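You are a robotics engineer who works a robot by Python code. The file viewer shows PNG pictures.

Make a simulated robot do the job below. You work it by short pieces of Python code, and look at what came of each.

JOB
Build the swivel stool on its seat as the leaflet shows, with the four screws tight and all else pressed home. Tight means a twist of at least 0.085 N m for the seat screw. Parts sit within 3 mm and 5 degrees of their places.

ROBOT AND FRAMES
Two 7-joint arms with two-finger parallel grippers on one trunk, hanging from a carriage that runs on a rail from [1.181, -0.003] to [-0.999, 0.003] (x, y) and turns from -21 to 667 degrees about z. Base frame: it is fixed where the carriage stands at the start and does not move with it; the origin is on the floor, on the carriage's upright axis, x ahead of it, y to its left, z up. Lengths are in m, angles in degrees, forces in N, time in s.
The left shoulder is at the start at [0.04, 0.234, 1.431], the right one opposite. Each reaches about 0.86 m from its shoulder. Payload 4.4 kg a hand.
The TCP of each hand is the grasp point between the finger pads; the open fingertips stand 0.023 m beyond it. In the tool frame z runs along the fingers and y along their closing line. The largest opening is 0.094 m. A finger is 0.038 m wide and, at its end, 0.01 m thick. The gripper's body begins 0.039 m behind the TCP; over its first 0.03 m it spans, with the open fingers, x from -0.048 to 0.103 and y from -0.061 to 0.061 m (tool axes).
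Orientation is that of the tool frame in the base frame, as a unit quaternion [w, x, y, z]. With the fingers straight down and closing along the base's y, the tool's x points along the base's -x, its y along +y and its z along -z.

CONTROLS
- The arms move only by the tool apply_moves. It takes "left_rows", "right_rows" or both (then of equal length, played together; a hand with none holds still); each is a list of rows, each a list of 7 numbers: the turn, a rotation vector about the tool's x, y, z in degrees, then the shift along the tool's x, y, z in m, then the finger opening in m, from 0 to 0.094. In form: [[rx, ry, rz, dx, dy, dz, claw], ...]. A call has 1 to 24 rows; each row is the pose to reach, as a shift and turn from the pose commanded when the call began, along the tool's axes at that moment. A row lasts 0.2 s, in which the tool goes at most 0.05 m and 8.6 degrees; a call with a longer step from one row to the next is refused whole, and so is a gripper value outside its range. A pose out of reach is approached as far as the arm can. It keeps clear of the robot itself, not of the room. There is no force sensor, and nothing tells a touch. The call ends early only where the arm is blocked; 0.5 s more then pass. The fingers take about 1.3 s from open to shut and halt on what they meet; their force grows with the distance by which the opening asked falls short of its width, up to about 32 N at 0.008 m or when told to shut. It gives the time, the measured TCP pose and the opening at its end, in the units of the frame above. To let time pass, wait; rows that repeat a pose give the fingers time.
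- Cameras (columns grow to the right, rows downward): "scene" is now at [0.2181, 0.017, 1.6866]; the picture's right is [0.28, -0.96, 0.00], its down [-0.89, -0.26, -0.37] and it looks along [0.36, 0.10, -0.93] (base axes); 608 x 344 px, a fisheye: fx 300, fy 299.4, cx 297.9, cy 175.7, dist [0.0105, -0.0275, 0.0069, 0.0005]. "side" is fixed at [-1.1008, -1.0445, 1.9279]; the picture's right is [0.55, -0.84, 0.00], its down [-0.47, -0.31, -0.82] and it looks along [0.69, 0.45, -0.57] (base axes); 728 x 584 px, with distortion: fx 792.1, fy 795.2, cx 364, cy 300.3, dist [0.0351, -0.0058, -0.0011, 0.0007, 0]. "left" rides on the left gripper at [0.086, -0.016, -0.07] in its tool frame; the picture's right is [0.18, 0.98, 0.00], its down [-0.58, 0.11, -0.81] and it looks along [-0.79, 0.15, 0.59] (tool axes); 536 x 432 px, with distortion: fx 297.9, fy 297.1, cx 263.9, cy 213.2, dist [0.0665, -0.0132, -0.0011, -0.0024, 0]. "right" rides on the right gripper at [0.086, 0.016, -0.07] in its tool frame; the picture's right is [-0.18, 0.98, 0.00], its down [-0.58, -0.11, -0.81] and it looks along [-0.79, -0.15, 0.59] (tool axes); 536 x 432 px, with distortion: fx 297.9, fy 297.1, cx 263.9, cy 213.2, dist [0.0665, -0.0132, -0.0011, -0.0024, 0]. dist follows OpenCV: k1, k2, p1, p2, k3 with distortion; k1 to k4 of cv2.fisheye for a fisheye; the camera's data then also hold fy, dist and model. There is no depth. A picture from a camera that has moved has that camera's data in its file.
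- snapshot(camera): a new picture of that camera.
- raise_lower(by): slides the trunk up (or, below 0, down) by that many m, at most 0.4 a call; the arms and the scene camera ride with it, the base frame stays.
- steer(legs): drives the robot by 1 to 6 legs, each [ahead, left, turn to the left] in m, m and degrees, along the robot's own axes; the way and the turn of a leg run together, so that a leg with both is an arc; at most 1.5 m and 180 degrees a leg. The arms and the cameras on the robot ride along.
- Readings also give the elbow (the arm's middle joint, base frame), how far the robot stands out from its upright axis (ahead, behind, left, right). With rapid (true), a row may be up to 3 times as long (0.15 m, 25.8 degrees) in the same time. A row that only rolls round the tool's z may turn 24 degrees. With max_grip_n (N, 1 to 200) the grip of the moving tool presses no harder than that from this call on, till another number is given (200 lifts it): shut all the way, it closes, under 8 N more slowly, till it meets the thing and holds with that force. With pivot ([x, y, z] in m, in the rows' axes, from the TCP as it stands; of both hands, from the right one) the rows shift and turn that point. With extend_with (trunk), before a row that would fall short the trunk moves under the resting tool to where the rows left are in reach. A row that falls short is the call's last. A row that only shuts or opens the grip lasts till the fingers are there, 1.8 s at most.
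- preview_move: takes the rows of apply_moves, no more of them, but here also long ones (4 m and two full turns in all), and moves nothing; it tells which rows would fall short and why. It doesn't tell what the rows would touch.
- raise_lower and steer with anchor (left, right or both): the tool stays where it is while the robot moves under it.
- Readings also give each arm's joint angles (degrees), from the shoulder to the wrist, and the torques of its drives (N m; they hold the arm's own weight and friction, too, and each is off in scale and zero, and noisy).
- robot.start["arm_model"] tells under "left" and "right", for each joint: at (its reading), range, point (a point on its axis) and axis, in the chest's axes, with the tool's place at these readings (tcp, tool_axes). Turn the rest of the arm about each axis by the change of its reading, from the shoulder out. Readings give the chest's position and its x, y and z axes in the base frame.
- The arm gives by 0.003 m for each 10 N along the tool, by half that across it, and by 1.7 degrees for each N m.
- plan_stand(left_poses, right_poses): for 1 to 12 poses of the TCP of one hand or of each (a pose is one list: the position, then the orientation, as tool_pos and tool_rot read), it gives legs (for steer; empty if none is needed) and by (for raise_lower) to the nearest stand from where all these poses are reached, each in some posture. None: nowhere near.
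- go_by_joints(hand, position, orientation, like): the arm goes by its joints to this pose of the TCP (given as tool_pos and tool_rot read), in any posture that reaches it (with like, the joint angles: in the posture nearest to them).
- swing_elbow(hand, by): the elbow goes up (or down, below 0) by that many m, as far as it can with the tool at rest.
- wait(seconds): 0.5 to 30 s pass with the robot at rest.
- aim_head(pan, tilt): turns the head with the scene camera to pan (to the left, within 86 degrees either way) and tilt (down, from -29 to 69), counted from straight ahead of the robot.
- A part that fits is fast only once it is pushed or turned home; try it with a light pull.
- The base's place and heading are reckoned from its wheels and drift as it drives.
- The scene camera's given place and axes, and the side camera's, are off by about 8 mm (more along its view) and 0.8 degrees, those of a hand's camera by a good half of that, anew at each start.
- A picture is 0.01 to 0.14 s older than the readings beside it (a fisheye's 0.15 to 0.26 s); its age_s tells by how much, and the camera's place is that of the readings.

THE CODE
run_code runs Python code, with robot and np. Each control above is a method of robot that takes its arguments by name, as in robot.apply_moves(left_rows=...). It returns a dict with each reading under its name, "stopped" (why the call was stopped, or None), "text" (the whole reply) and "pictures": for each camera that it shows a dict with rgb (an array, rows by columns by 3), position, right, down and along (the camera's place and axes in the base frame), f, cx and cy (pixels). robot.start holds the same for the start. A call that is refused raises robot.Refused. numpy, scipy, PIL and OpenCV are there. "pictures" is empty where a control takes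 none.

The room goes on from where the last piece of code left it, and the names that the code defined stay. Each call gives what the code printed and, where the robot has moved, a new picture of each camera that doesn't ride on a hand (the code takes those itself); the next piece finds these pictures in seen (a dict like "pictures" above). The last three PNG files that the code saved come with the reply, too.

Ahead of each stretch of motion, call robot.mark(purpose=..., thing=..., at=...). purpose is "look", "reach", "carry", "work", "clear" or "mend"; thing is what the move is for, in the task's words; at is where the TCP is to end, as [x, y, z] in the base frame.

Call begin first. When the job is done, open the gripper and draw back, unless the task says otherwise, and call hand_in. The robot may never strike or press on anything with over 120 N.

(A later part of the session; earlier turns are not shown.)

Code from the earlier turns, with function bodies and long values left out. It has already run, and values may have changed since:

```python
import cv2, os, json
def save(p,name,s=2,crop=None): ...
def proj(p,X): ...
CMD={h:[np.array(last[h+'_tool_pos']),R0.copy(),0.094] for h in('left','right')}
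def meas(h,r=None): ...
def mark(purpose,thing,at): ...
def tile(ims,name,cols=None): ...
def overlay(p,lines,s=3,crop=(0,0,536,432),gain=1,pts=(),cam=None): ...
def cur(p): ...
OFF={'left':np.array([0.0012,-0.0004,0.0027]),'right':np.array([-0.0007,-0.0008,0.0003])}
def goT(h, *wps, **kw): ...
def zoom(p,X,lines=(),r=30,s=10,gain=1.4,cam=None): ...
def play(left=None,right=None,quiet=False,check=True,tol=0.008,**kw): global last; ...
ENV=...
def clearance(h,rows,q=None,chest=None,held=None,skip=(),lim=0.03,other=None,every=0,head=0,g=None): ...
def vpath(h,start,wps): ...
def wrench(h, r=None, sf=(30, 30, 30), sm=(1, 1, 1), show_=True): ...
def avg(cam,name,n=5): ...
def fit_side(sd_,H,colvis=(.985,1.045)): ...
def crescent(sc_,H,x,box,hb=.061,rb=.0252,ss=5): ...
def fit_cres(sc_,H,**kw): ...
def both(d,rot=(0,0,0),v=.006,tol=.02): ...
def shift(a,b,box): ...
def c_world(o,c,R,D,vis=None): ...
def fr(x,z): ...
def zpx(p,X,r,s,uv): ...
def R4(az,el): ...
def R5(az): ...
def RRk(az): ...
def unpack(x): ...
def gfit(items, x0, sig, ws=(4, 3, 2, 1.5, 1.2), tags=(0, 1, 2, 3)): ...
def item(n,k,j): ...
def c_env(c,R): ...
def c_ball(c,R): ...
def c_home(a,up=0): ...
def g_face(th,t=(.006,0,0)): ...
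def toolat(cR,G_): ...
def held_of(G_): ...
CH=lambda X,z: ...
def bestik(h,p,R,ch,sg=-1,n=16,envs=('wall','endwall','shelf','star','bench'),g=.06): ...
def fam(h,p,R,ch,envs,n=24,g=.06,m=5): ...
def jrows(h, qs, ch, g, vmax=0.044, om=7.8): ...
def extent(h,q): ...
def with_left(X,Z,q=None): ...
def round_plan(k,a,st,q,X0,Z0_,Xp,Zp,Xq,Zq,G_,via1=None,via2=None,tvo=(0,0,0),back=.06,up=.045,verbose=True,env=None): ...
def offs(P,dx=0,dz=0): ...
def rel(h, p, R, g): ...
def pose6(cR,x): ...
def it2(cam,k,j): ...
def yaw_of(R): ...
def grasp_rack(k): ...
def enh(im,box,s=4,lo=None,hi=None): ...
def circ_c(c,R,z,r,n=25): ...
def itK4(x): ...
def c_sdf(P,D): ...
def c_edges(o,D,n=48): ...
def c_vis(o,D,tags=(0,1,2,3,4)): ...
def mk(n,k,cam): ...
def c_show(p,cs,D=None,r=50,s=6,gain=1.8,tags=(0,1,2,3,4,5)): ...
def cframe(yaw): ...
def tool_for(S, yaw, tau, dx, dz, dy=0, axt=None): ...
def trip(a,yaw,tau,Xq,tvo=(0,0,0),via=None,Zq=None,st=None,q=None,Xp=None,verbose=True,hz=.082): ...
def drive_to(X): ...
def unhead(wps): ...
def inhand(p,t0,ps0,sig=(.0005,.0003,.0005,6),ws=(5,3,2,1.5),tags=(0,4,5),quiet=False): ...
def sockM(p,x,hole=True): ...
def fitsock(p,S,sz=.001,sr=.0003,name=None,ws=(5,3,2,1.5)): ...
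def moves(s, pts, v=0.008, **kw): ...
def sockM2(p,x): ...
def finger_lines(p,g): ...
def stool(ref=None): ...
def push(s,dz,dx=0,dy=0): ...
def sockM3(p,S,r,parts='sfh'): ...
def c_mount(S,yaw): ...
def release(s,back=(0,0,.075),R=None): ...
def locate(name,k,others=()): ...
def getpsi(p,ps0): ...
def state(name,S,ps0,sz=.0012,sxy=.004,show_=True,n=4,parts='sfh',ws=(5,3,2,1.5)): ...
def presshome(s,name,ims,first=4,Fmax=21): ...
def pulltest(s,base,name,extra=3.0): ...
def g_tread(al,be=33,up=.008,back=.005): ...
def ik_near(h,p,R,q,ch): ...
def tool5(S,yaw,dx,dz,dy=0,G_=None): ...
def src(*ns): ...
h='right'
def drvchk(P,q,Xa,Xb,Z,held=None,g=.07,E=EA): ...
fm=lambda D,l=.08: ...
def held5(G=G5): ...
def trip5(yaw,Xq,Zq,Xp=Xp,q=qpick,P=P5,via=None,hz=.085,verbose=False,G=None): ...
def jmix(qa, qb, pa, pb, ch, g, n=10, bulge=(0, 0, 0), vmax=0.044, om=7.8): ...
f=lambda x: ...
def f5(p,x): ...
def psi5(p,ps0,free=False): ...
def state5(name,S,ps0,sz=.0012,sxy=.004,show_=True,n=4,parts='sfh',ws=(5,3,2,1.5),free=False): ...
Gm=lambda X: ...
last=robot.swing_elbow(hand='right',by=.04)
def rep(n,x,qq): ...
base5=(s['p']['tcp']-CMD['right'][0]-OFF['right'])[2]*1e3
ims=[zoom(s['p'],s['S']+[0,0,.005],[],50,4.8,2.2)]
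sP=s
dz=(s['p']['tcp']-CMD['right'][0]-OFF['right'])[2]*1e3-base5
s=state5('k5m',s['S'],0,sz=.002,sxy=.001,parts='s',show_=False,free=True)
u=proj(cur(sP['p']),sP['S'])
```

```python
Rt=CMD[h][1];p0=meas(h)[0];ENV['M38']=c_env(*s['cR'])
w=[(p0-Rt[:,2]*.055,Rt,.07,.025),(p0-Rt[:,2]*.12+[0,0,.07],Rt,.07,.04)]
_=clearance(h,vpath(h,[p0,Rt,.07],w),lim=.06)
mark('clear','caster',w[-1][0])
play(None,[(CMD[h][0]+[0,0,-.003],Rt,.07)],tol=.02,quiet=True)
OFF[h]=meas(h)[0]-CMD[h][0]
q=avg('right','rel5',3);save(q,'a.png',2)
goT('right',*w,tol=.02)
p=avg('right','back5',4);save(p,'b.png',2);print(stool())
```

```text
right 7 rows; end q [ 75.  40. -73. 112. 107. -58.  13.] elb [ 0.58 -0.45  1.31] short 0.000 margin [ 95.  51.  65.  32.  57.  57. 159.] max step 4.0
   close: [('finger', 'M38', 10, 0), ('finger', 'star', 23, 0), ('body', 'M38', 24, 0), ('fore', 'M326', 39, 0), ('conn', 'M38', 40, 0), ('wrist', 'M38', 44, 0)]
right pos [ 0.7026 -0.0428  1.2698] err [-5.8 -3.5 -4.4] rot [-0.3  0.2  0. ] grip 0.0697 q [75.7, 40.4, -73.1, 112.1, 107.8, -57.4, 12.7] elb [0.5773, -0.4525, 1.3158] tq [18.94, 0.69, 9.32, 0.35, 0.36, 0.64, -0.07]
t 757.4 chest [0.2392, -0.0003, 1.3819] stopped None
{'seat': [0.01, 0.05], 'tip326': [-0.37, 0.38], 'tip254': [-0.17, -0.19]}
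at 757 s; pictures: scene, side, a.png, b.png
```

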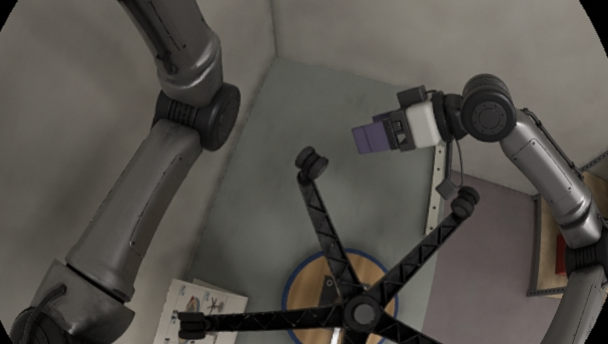

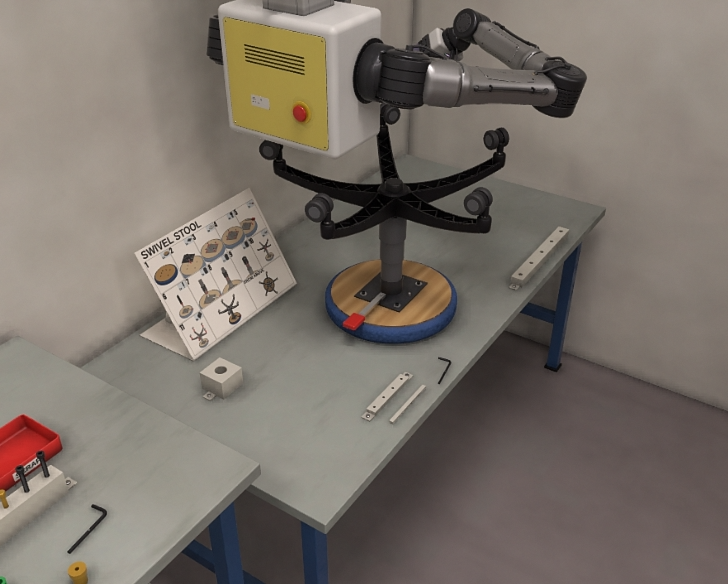

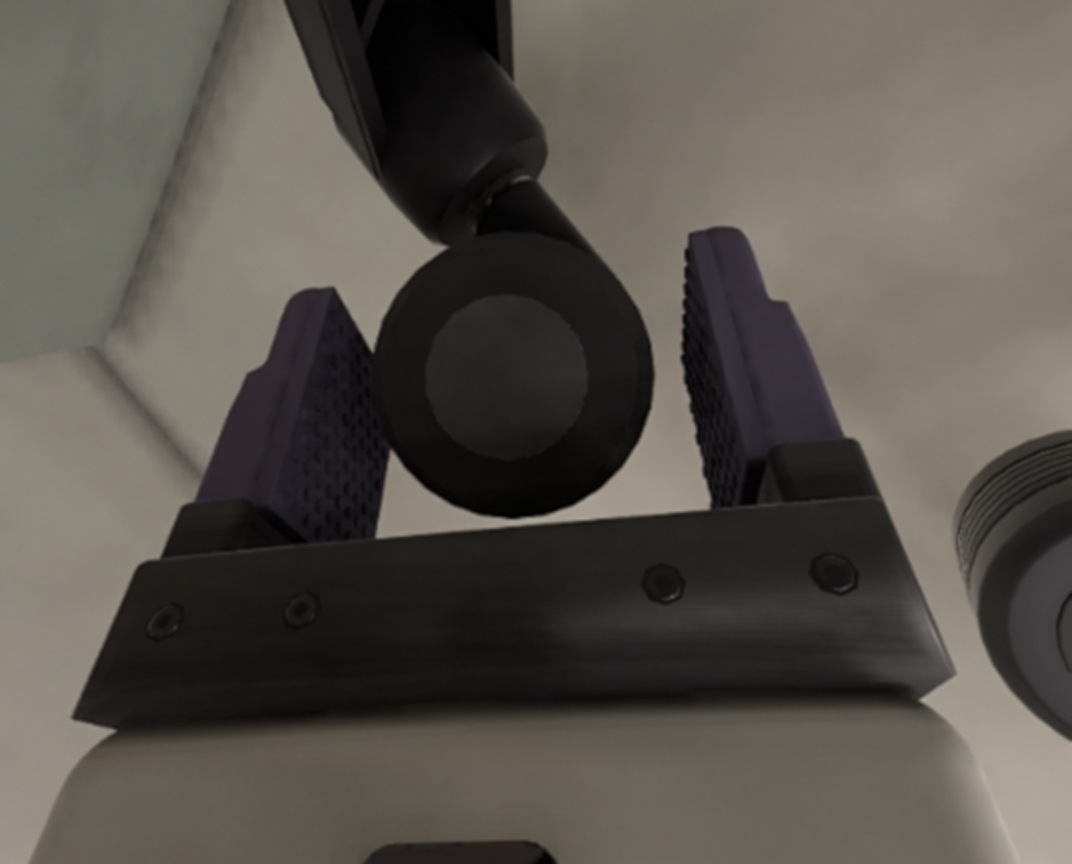

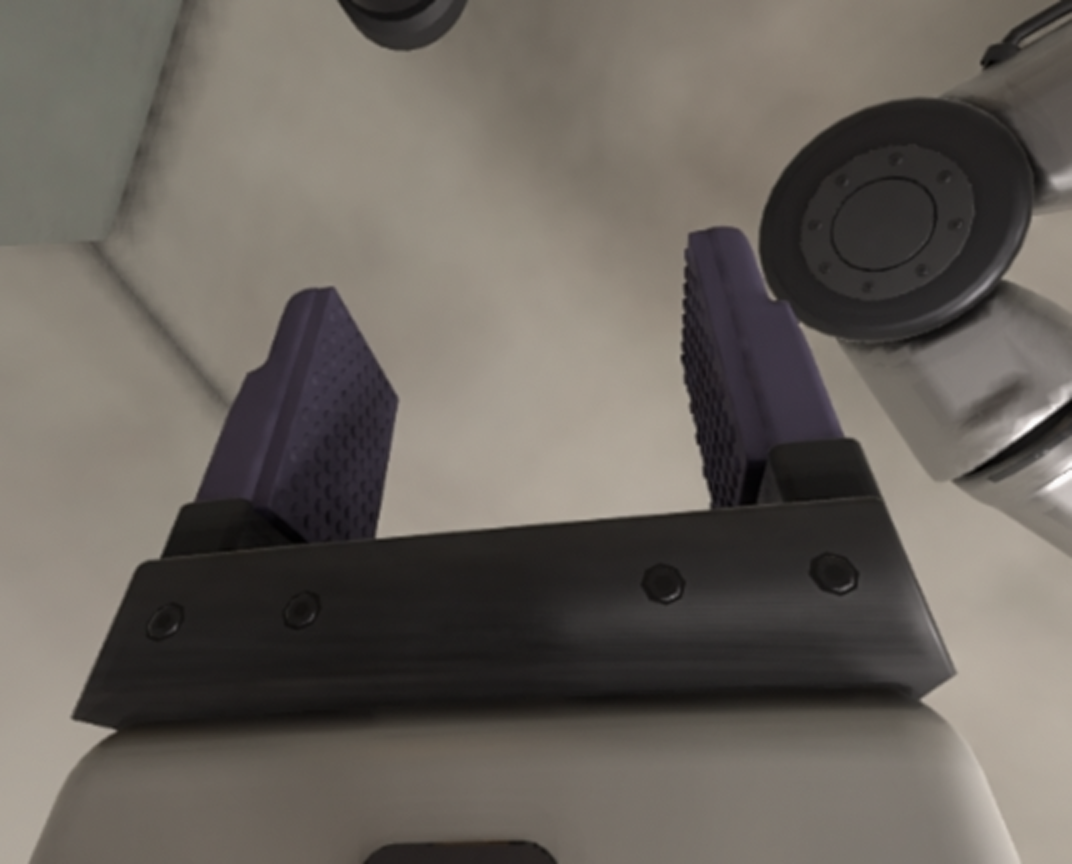

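```python
p=avg('side','final',8)
save(overlay(p,[],4,(245,90,525,355),1.5),'a.png',1)
s0=robot.start['pictures']['side']['rgb']
tile([cv2.resize(np.ascontiguousarray(im[140:560,0:640]),None,fx=1.5,fy=1.5,interpolation=cv2.INTER_CUBIC) for im in(s0,p['rgb'])],'b.png',2)
save(overlay(p,[],6,(130,185,305,365),1.1),'c.png',1)
print(last['left_gripper_width'],last['right_gripper_width'],meas('left')[0],meas('right')[0])
```

```text
0.0656 0.0697 [0.6132 0.1579 1.7861] [ 0.7026 -0.0428  1.2698]
at 757 s; pictures: a.png, b.png, c.png
```

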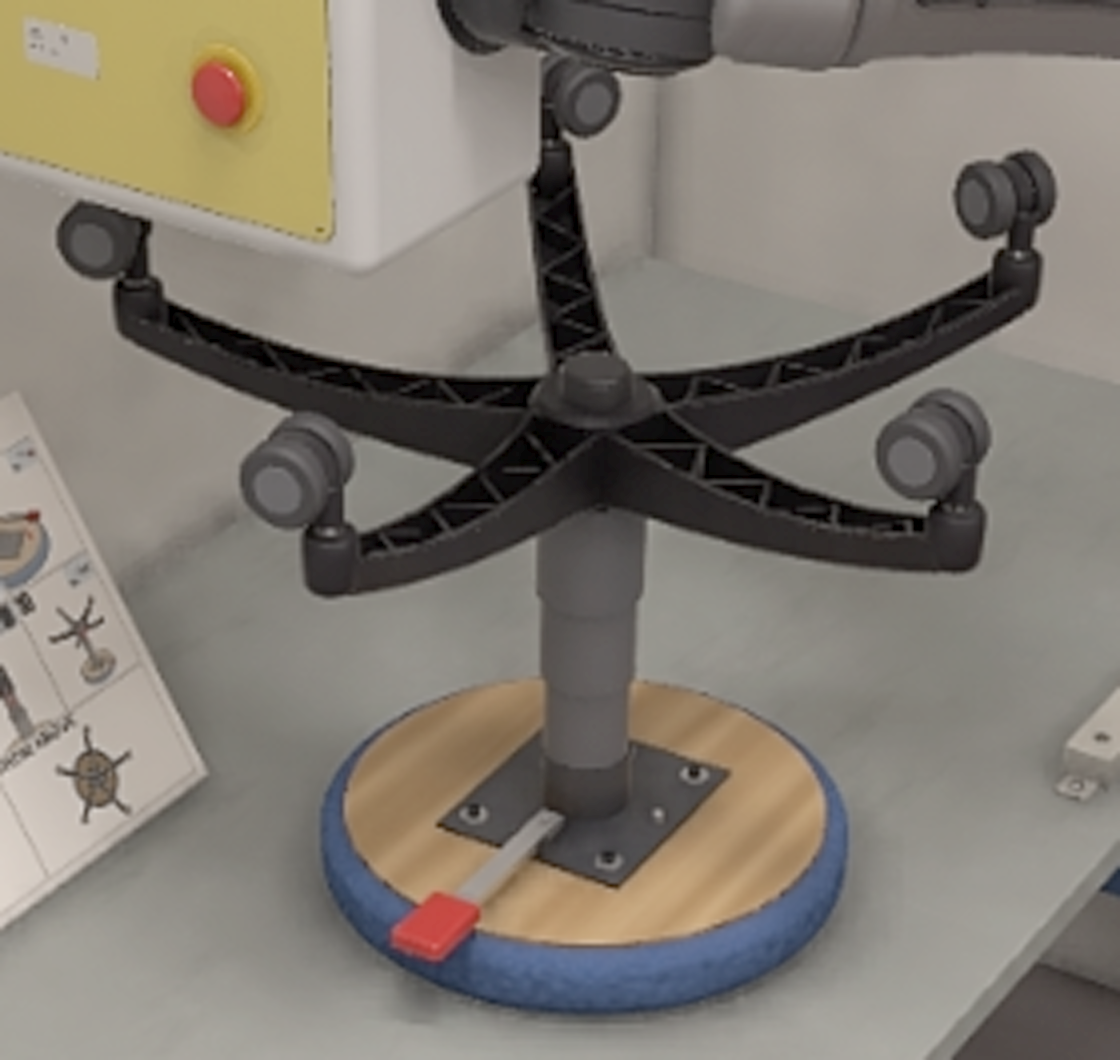

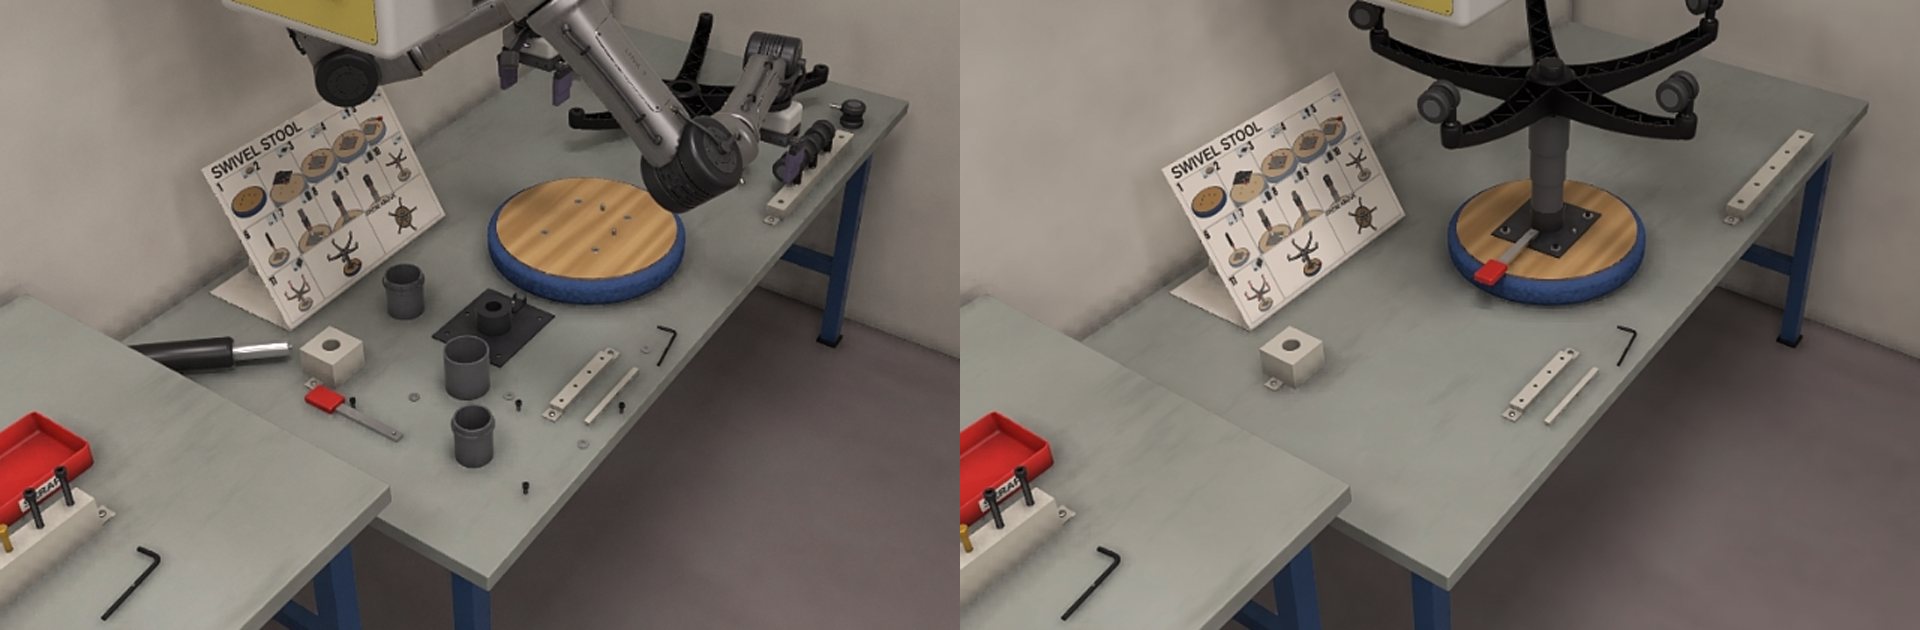

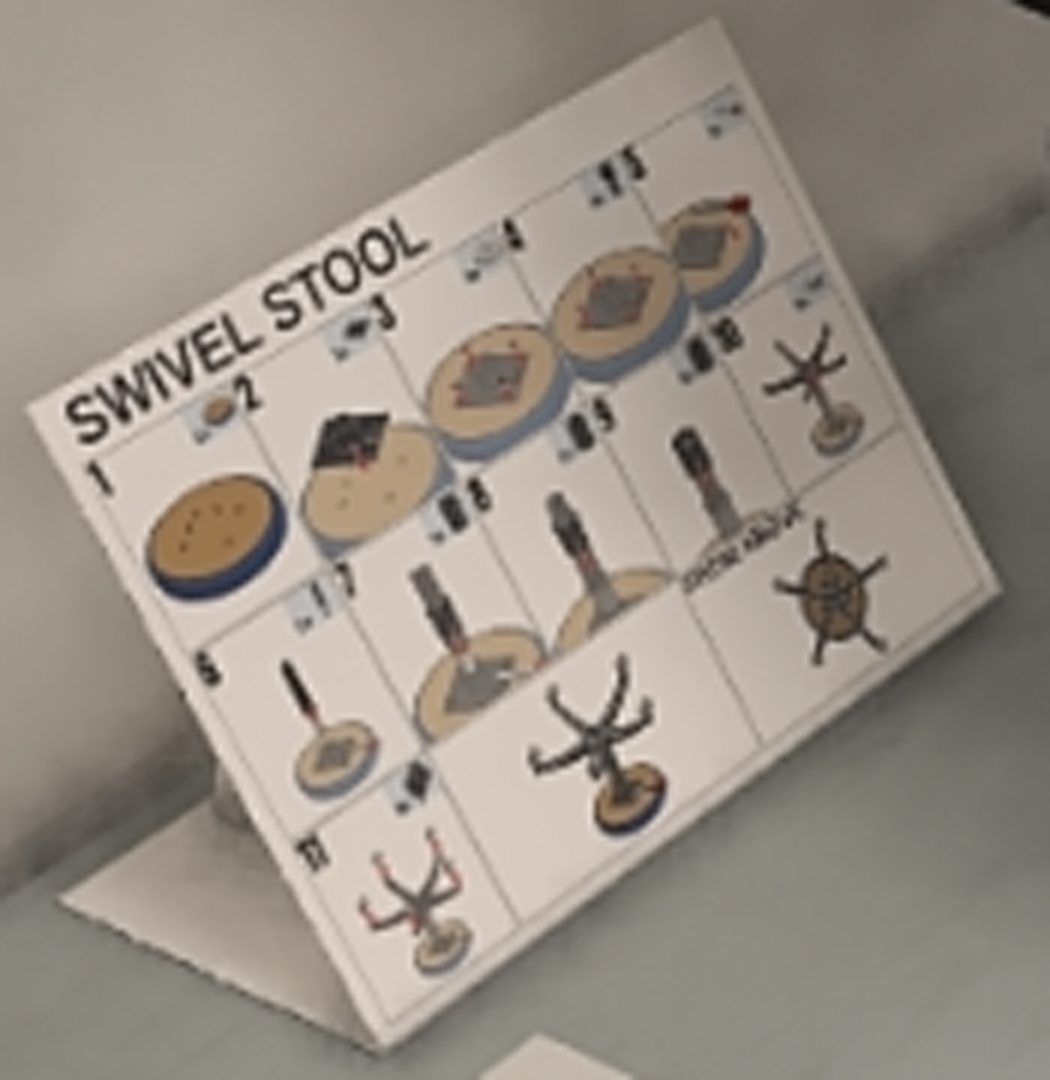

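Request:
hand_in()

```text
Handed in.
```

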